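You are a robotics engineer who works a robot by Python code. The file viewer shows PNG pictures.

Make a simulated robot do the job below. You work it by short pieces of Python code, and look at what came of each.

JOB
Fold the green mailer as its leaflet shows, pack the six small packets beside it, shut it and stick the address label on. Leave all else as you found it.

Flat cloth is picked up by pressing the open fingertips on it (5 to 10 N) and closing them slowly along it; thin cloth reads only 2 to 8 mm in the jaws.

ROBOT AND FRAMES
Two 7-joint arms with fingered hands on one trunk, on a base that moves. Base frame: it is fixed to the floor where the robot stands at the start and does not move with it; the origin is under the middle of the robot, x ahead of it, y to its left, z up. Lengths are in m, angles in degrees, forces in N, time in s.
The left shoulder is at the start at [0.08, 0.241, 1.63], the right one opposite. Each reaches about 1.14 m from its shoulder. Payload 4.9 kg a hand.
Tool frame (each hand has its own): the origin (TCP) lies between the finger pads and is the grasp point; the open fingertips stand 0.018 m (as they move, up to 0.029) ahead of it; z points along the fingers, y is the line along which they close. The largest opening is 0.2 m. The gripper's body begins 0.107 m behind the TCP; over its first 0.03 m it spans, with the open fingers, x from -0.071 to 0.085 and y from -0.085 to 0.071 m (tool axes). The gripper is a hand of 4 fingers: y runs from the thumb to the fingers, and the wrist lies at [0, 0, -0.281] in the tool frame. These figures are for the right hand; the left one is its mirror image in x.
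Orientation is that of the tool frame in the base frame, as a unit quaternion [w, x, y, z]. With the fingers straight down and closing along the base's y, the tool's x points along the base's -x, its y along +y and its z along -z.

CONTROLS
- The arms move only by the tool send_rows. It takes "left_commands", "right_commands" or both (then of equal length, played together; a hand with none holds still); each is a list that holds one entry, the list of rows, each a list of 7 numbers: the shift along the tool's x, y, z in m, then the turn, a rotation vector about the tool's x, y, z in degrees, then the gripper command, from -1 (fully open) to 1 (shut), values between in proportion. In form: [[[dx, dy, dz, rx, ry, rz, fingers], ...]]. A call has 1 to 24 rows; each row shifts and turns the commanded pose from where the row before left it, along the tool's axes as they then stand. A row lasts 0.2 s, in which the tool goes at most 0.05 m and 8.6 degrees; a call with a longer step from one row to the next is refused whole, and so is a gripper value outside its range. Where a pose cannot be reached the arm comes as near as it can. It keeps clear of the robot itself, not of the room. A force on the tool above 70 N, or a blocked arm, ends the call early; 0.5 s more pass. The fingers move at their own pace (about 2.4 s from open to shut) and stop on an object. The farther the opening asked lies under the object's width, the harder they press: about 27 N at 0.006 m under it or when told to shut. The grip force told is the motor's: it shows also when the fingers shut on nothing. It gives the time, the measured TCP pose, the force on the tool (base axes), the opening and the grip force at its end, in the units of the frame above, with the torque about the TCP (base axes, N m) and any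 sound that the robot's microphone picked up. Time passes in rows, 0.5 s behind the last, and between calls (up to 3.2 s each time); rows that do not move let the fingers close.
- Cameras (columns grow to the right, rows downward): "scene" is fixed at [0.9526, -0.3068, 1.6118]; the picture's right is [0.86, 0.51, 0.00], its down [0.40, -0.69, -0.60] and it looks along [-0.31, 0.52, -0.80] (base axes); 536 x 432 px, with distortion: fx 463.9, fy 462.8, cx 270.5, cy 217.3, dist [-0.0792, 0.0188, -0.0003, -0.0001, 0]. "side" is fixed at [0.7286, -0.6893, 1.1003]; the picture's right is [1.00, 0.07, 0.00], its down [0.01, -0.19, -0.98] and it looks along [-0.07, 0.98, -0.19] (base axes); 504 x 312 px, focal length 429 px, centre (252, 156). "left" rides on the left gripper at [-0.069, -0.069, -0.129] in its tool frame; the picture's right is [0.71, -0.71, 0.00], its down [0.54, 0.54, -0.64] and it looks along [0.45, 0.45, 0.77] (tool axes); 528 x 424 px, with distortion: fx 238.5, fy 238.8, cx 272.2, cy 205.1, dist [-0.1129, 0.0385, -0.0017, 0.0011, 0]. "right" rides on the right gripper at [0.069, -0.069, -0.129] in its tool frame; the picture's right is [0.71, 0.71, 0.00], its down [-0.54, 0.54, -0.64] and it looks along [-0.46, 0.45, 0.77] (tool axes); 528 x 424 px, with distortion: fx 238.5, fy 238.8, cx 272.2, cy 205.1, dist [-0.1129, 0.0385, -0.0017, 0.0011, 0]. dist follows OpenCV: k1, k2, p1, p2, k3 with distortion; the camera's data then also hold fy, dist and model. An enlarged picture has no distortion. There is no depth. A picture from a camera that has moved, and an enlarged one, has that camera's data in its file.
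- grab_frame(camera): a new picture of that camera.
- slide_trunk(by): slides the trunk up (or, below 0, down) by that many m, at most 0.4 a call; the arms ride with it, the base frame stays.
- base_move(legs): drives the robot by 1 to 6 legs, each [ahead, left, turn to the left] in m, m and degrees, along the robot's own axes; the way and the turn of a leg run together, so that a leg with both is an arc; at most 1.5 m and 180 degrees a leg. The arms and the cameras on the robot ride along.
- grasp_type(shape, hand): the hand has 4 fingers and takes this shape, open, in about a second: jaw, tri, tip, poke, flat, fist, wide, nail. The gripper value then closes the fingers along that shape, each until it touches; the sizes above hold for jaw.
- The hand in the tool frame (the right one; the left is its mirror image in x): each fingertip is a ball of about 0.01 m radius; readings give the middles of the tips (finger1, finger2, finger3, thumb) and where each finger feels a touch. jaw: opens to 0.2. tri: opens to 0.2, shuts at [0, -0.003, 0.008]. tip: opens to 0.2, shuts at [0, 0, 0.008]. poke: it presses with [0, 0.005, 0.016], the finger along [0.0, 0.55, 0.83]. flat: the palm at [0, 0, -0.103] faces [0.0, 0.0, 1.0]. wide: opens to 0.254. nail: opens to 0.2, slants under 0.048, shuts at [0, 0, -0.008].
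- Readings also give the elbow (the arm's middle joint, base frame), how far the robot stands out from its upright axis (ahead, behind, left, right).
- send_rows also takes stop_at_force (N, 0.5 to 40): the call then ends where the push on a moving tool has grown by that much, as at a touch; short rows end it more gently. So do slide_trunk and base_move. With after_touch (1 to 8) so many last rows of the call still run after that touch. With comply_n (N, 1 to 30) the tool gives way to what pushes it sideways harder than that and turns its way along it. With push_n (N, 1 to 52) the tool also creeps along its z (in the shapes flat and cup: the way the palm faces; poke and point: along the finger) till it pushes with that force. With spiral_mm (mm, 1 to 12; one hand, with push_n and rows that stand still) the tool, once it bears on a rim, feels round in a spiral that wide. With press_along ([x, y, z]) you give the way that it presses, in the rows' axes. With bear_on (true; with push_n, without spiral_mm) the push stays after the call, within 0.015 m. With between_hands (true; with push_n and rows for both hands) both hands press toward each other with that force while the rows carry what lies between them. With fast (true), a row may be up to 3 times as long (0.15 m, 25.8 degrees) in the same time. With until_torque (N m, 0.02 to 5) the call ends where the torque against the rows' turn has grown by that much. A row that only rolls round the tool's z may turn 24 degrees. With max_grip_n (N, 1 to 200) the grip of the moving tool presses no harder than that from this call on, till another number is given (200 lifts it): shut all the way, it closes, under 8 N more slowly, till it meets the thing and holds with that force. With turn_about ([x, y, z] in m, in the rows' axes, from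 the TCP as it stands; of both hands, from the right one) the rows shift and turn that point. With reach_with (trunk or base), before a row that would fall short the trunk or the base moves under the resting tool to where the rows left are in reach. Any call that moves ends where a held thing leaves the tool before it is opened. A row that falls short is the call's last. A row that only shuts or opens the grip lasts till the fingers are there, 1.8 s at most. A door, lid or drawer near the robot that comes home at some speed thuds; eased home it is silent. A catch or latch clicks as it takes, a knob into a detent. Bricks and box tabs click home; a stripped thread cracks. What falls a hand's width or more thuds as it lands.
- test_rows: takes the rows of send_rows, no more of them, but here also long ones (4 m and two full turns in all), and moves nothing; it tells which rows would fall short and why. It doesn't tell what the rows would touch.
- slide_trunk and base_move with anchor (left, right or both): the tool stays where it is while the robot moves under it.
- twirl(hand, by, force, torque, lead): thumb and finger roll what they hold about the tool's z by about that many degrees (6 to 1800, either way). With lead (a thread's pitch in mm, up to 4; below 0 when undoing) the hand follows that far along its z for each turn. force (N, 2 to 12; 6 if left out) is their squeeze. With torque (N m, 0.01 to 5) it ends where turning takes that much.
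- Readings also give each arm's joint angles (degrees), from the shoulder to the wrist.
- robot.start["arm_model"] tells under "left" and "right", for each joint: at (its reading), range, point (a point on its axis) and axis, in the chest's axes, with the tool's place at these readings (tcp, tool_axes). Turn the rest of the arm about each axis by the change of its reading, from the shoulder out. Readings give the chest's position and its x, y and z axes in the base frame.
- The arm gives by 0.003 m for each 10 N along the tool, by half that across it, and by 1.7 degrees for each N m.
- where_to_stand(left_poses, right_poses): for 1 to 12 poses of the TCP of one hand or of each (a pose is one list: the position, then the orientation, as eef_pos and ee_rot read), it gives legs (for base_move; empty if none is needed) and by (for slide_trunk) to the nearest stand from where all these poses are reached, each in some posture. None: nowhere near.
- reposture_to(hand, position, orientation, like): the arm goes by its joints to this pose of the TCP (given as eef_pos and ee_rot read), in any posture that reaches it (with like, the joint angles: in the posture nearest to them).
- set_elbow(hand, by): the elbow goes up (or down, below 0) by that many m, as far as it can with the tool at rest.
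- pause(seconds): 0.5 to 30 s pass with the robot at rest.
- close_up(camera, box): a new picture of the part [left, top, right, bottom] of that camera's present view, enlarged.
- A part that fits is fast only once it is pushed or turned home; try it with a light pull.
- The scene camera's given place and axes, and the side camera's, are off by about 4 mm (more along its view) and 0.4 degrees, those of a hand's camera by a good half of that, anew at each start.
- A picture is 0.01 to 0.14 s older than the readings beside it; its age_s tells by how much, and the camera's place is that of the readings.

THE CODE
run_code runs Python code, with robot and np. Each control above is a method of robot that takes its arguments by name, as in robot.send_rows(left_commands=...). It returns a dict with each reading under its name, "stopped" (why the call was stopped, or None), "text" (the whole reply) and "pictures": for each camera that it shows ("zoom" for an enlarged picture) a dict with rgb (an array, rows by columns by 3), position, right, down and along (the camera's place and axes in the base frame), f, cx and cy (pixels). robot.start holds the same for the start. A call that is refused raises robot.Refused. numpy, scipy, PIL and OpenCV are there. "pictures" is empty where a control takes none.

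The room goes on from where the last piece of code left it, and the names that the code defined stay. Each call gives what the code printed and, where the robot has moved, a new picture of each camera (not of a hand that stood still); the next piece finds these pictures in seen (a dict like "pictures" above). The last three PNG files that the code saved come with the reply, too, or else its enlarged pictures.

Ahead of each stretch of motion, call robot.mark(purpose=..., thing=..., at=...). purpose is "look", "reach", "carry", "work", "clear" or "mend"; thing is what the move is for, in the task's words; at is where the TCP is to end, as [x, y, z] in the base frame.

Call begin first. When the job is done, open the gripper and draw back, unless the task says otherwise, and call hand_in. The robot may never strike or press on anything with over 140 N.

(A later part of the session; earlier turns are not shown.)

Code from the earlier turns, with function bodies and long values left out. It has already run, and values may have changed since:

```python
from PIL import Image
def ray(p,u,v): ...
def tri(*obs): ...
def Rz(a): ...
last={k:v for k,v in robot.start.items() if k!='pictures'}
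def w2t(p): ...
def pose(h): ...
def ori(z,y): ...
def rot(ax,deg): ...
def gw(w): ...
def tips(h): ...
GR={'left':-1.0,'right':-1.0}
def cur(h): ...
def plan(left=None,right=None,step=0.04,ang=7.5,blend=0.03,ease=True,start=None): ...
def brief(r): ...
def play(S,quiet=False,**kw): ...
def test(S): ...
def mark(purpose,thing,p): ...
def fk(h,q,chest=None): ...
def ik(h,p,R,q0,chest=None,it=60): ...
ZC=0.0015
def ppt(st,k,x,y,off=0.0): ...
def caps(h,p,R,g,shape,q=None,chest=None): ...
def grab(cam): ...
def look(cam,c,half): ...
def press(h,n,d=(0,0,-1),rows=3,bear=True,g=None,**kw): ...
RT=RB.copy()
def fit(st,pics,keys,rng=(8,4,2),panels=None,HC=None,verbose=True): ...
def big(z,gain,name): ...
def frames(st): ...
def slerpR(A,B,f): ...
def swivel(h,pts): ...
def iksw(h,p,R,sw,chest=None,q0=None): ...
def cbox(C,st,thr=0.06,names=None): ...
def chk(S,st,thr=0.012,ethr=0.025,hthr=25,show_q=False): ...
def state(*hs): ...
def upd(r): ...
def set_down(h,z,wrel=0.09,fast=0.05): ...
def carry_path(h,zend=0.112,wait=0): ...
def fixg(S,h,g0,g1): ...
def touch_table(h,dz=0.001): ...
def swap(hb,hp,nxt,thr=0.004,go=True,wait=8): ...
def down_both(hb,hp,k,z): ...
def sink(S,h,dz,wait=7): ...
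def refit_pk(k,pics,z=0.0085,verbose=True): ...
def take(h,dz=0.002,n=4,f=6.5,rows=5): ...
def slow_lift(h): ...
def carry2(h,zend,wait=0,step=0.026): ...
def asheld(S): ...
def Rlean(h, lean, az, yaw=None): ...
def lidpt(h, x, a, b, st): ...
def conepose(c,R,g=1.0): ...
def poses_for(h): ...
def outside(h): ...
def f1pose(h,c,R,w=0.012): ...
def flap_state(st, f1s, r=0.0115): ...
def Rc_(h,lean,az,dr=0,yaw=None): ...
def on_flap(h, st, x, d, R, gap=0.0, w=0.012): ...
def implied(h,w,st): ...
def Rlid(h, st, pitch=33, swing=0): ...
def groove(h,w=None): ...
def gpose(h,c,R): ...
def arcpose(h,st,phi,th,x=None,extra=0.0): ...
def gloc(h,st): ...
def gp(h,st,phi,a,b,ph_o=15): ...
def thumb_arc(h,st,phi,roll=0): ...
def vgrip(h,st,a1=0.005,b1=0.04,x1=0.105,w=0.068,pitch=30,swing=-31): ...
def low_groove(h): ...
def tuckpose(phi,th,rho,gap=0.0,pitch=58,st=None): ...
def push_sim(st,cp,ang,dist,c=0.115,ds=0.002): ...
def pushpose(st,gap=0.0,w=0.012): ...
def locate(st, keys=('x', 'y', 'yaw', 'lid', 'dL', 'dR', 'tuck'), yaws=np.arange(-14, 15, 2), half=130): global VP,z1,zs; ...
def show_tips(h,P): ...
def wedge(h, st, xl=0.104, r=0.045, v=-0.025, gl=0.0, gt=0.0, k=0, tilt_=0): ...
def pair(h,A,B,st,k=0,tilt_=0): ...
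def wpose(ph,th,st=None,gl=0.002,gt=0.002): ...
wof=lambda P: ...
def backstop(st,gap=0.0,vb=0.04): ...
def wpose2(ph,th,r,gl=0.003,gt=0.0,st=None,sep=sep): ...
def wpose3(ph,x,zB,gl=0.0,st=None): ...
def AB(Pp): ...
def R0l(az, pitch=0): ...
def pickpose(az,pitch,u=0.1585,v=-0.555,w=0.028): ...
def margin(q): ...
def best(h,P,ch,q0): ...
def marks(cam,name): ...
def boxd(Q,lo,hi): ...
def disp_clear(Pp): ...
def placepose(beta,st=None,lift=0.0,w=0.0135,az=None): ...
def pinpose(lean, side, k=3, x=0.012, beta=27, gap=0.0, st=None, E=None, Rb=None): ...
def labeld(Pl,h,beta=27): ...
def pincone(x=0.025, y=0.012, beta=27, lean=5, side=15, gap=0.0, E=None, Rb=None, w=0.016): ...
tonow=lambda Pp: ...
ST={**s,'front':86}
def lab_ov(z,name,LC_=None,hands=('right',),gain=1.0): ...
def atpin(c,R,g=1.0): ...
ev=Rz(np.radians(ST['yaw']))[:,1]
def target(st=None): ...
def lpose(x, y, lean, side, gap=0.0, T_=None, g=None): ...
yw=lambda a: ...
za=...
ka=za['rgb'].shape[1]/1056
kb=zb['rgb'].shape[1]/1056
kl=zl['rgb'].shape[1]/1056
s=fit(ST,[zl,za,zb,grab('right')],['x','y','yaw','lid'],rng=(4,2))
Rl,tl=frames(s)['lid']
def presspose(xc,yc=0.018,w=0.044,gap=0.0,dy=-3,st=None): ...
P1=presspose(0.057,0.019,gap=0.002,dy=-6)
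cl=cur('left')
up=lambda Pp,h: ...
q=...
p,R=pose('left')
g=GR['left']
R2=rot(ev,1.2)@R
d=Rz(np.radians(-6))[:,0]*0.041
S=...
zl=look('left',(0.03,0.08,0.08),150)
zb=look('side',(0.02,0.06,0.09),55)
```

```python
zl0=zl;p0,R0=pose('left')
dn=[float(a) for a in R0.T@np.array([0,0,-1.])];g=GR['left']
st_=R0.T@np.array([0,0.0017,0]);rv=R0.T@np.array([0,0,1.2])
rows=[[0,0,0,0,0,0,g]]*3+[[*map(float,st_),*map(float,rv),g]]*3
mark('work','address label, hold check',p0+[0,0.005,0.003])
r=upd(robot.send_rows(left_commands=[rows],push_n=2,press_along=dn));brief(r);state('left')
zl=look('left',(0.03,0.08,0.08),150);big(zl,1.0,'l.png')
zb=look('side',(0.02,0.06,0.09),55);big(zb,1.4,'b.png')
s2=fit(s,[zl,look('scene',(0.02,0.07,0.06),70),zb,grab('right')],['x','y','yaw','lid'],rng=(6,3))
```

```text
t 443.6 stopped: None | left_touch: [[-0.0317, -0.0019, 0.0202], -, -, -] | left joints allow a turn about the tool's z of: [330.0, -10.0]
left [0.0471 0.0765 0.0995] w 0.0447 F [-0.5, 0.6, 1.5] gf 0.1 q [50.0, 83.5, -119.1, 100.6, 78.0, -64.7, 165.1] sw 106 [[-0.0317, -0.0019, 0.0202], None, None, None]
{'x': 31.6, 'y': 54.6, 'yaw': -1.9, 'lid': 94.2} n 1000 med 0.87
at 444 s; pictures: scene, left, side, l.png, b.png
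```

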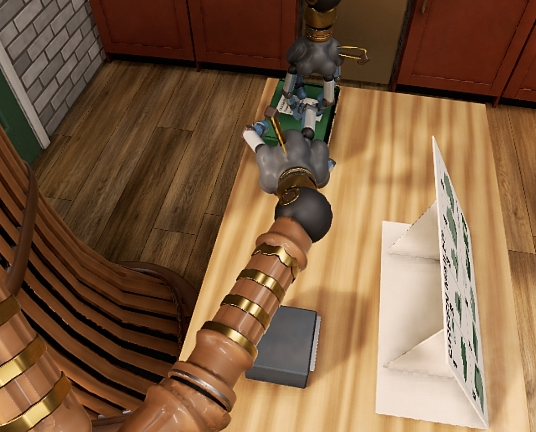

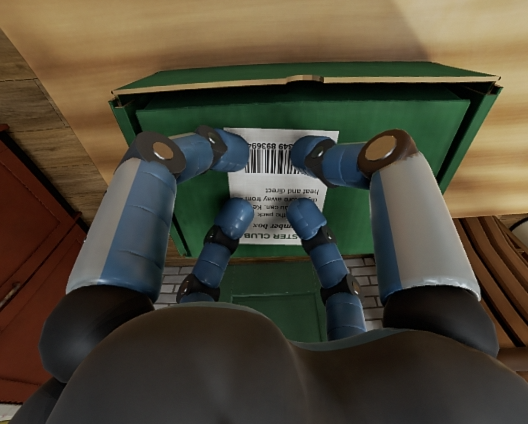

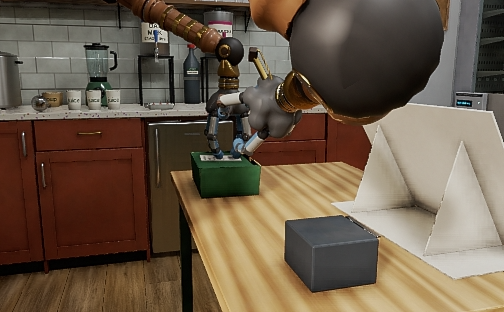

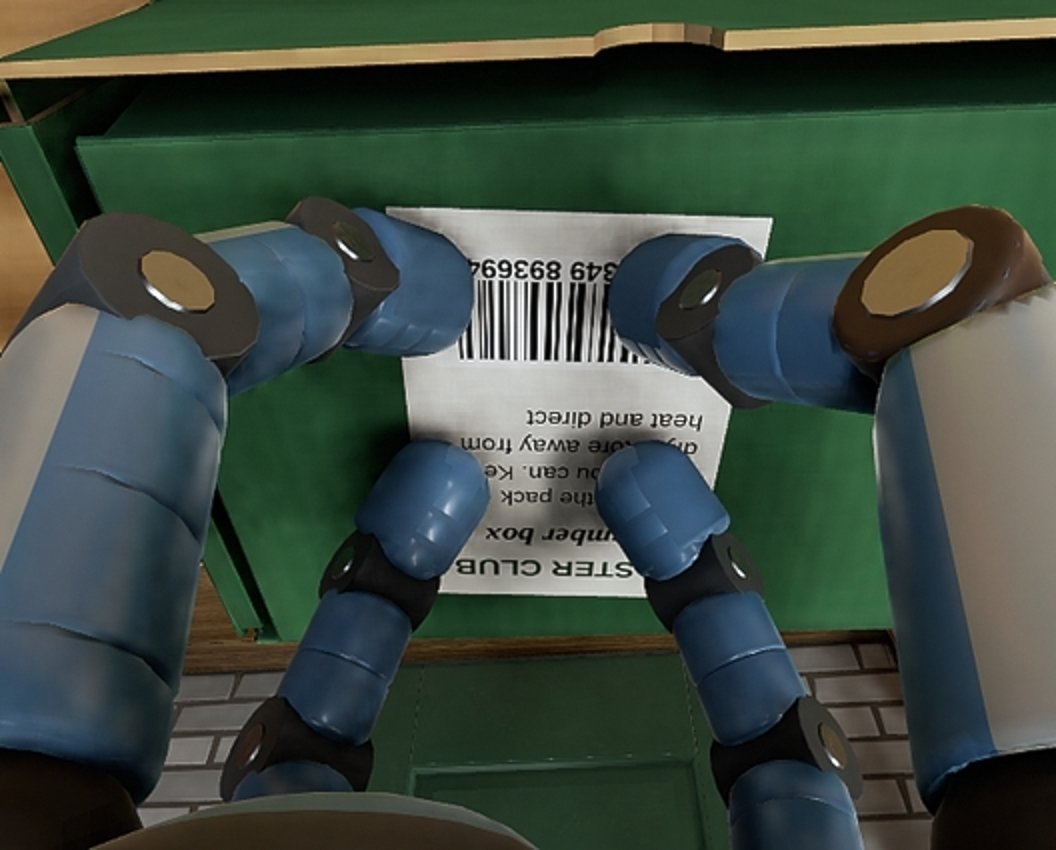

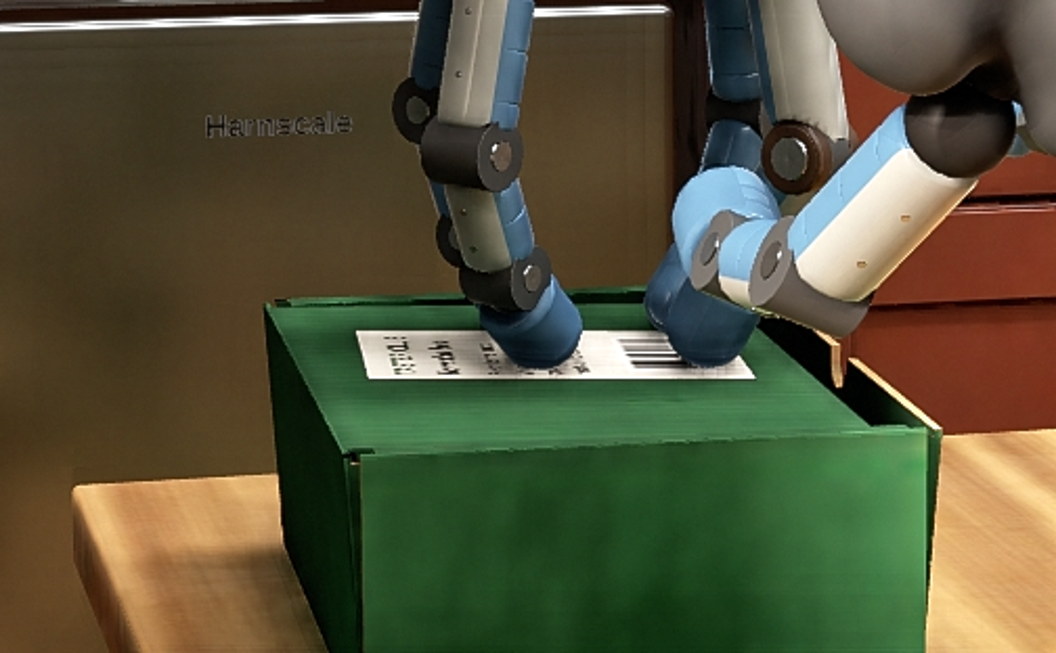

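```python
pL,RL=pose('left');pR,RR_=pose('right')
WL=[(pL+[0,0,0.03],RL,GR['left']),(pL+[-0.14,0.07,0.15],Rz(np.radians(-15))@rot([1,0,0],-15)@RL,gw(0.13))]
WR=[(pR+[-0.09,-0.12,0.05],Rz(np.radians(-10))@RR_,gw(0.13))]
S=plan(left=WL,right=WR,blend=0.015,step=0.03)
print(len(S['left']));chk(S,s,thr=0.01,ethr=0.05,hthr=40);r0=test(S)
```

```text
10
0 ('left', {'f1d:lid': 1, 'f1t:lid': 1, 'thd:lid': 1, 'tht:lid': 1})
9 ('left', 'q', [74, 94, -110, 112, 102, -72, 128], 'sw', 105) ('right', 'q', [97, 61, -135, 139, 80, -26, 70], 'sw', 74)
every row is in reach
left fingertips at the last pose, as now bent (base frame): [[0.442, 0.576, 1.014], [0.396, 0.576, 1.016], [0.395, 0.532, 1.028], [0.441, 0.532, 1.027]]
right fingertips at the last pose, as now bent (base frame): [[0.615, 0.165, 1.081], [0.645, 0.153, 1.02], [0.588, 0.12, 0.998], [0.557, 0.131, 1.059]]
at 444 s; pictures: scene, side
```

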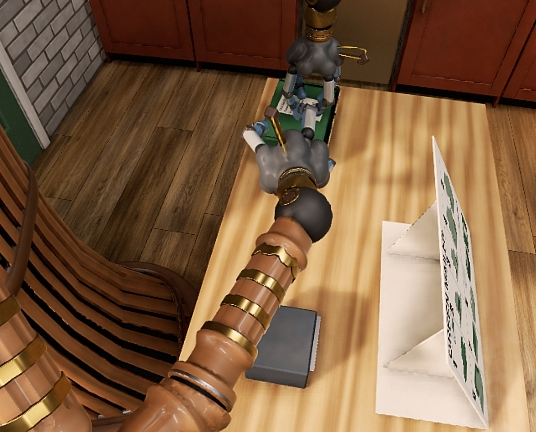

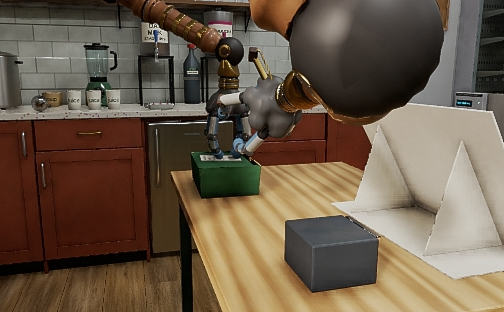

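```python
WR=[(pR+[-0.04,-0.10,0.03],RR_,gw(0.13))]
S=plan(left=WL,right=WR,blend=0.015,step=0.03)
mark('clear','labelled mailer',WL[-1][0])
r=play(S);state()
za=look('scene',(0.03,0.055,0.06),68);big(za,1.0,'a.png')
zb=look('side',(0.03,0.03,0.06),60);big(zb,1.3,'b.png')
zr=look('right',(0.03,0.05,0.06),80);big(zr,1.1,'r.png')
s3=fit(s,[za,zb,zr,grab('left')],['x','y','yaw','lid','back','front'],rng=(6,3))
```

```text
t 446.4 stopped: None | left joints allow a turn about the tool's z of: [300.0, -60.0] | right joints allow a turn about the tool's z of: [170.0, -220.0]
left [-0.0945  0.1451  0.2501] w 0.1304 F [0.8, -0.5, -0.6] gf 0.0 q [74.5, 93.3, -109.7, 112.9, 101.2, -72.5, 128.4] sw 105 None
right [-0.007  -0.2909  0.2423] w 0.1289 F [0.1, -0.8, 0.6] gf 0.0 q [88.9, 55.3, -122.9, 126.9, 101.1, -38.8, 51.2] sw 69 None
{'x': 32.4, 'y': 54.9, 'yaw': -2.7, 'lid': 95.1, 'back': 85.8, 'front': 86.1} n 1623 med 1.11
at 446 s; pictures: scene, right, left, side, a.png, b.png, r.png
```

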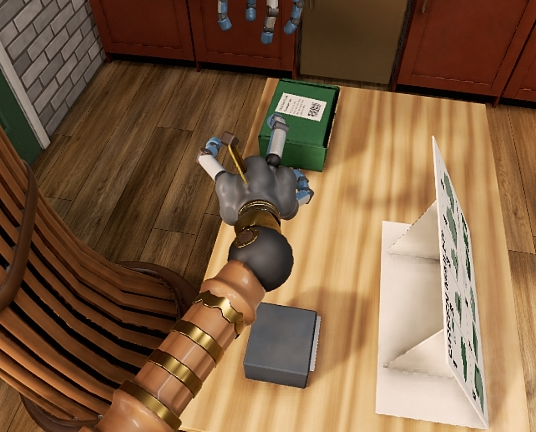

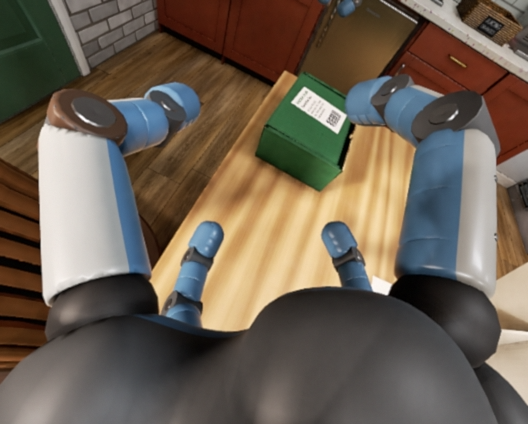

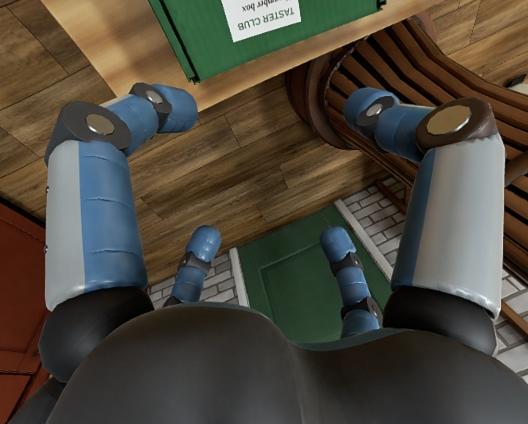

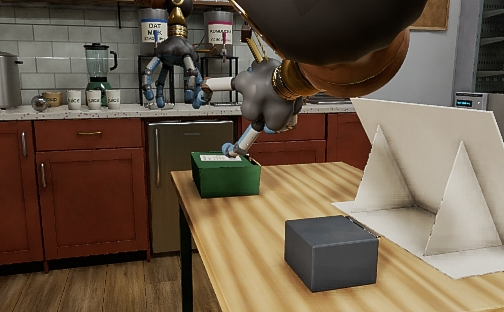

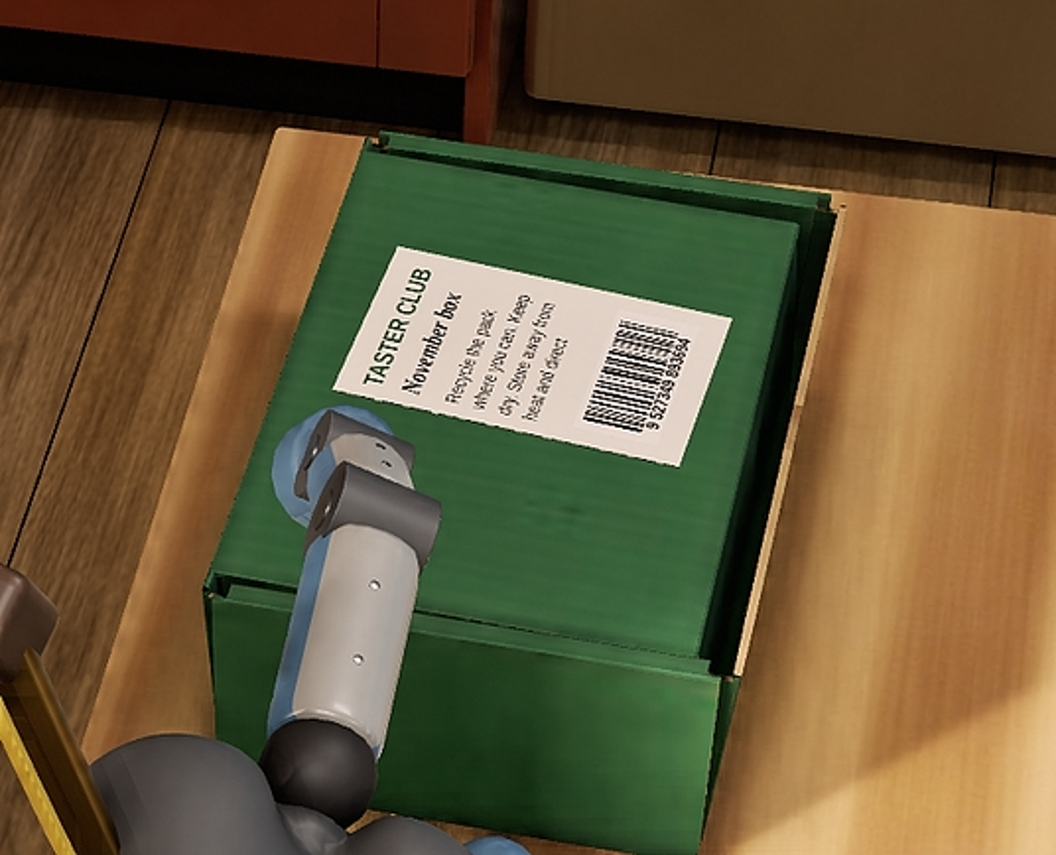

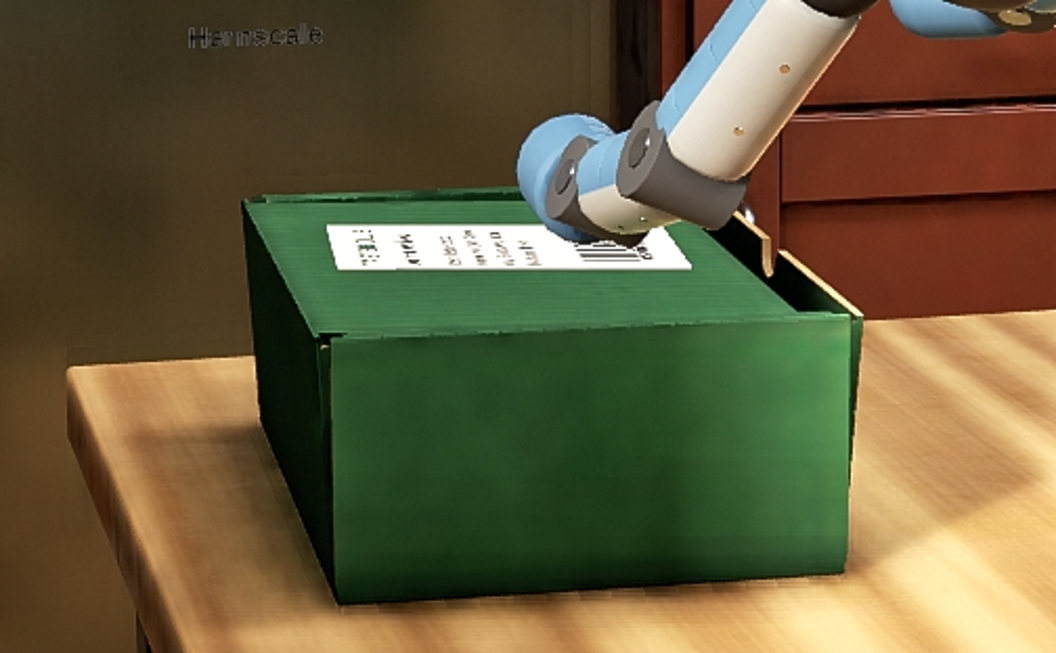

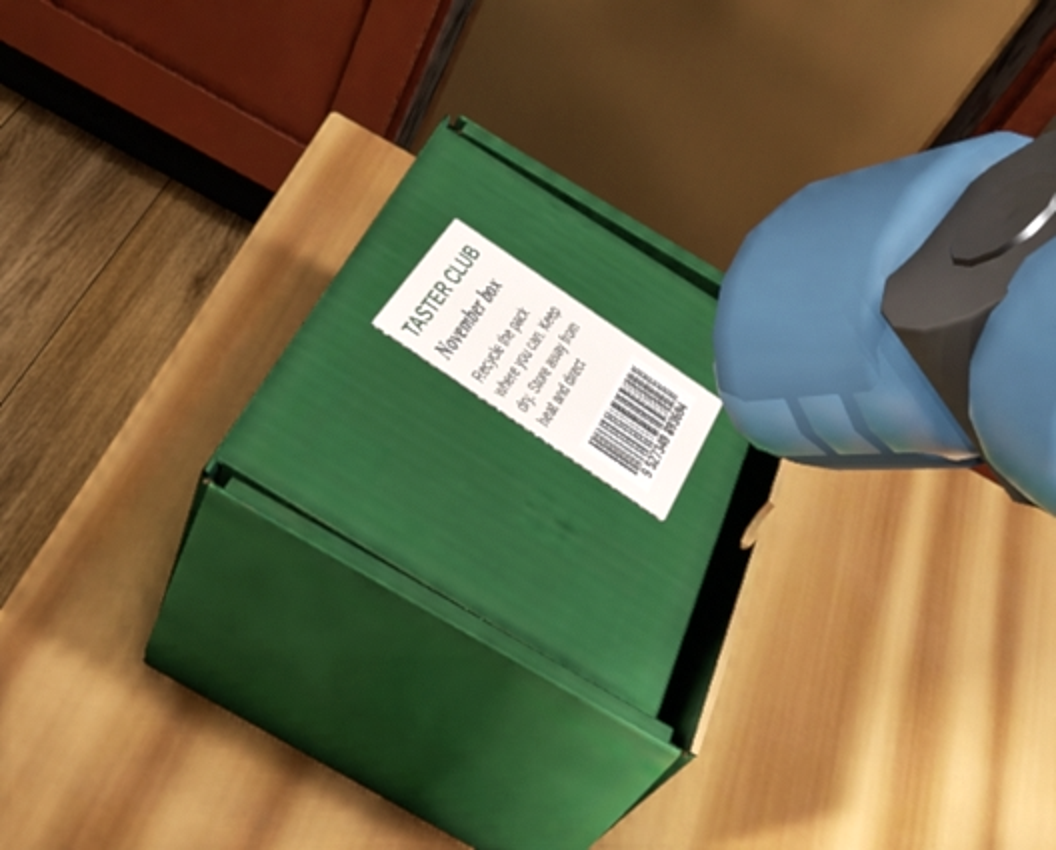

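```python
ka=za['rgb'].shape[1]/1056;kr=zr['rgb'].shape[1]/1056
Rl,tl=frames(s3)['lid'];Qs=[]
for a in((398,246),(731,318),(679,467),(331,389)):
    o,d=ray(za,a[0]*ka-0.5,a[1]*ka-0.5);o=Rl.T@(w2t(o)-tl);d=Rl.T@(RT.T@d);t=(ZC-0.002-o[2])/d[2];Q=o+t*d;Qs.append([-Q[0]-0.156,Q[1]])
Qs=np.array(Qs);print(Qs.round(4),'centre',Qs.mean(0).round(4),'skew',np.degrees(np.arctan2(*((Qs[1]+Qs[2]-Qs[0]-Qs[3])[::-1]))).round(1))
a0=robot.start['pictures']['scene']['rgb'];a1=grab('scene')['rgb']
Image.fromarray(np.concatenate([a0,a1],1)).resize((1608,648),Image.BICUBIC).save('a.png')
b0=robot.start['pictures']['side']['rgb'];b1=grab('side')['rgb']
Image.fromarray(np.concatenate([b0,b1],1)).resize((1512,468),Image.BICUBIC).save('b.png')
```

```text
[[ 0.0225  0.0581]
 [ 0.1359  0.0487]
 [ 0.1316 -0.027 ]
 [ 0.0172 -0.0175]] centre [0.0768 0.0156] skew -4.8
at 446 s; pictures: a.png, b.png
```

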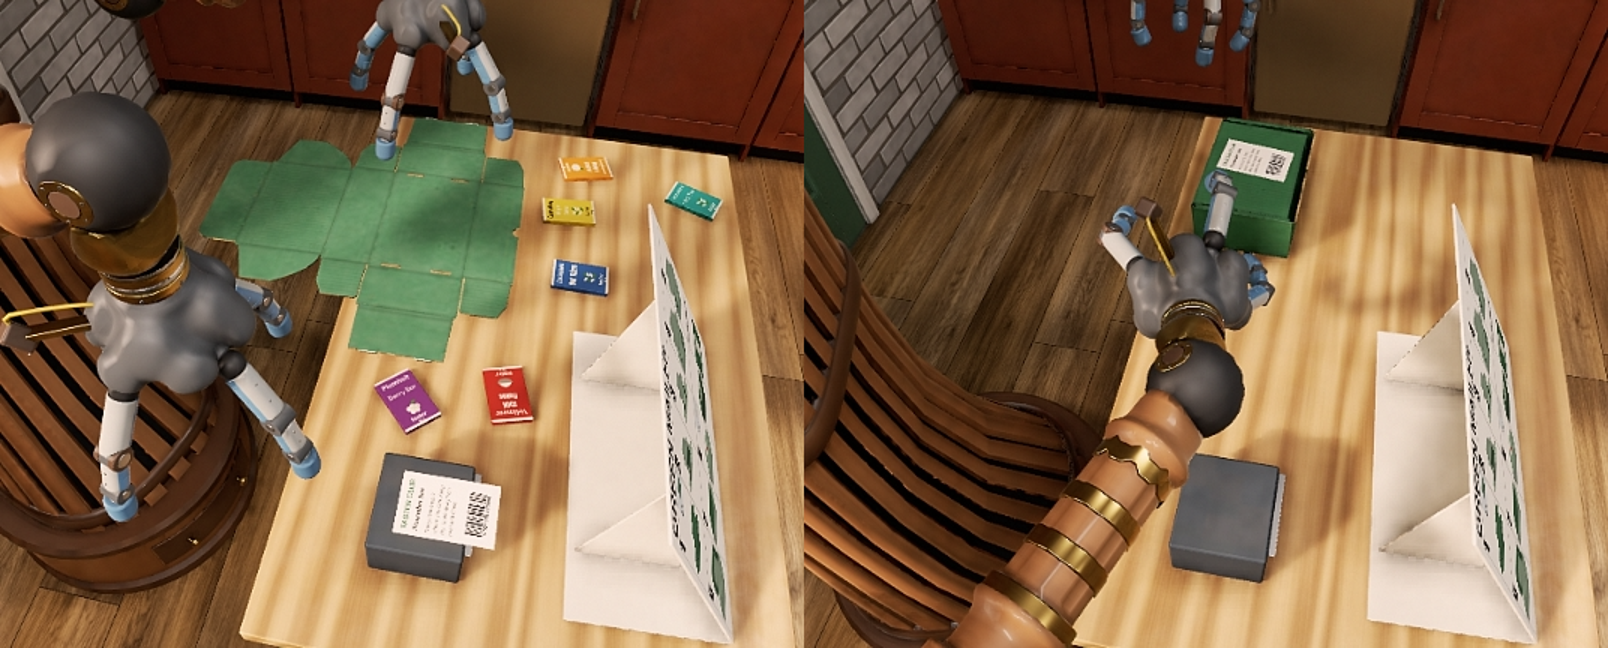

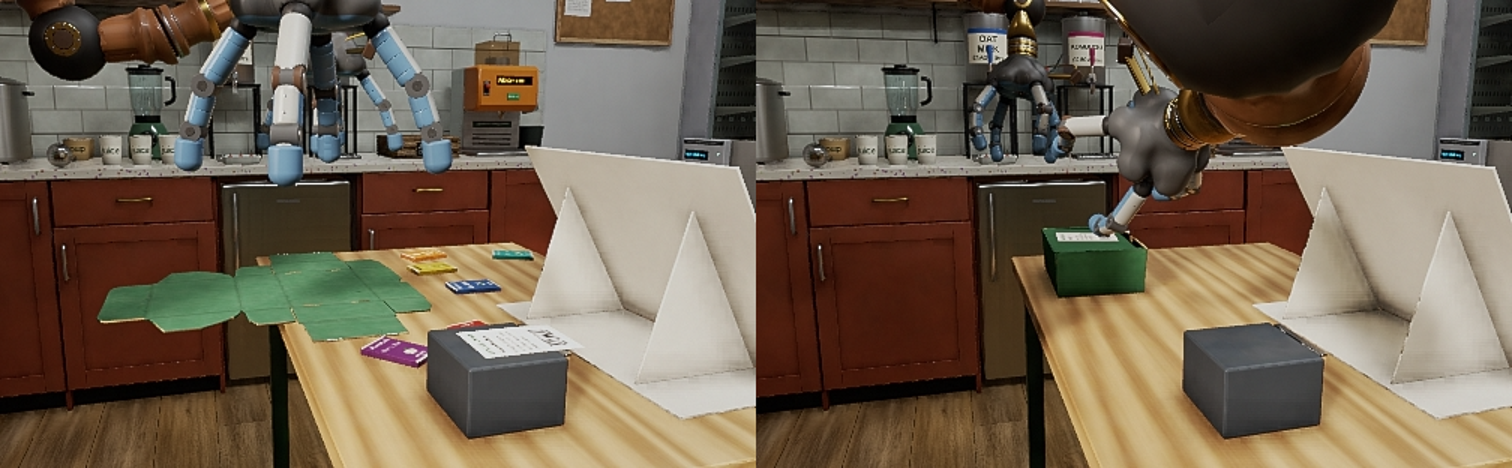

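Request:
hand_in()

```text
Handed in.
```

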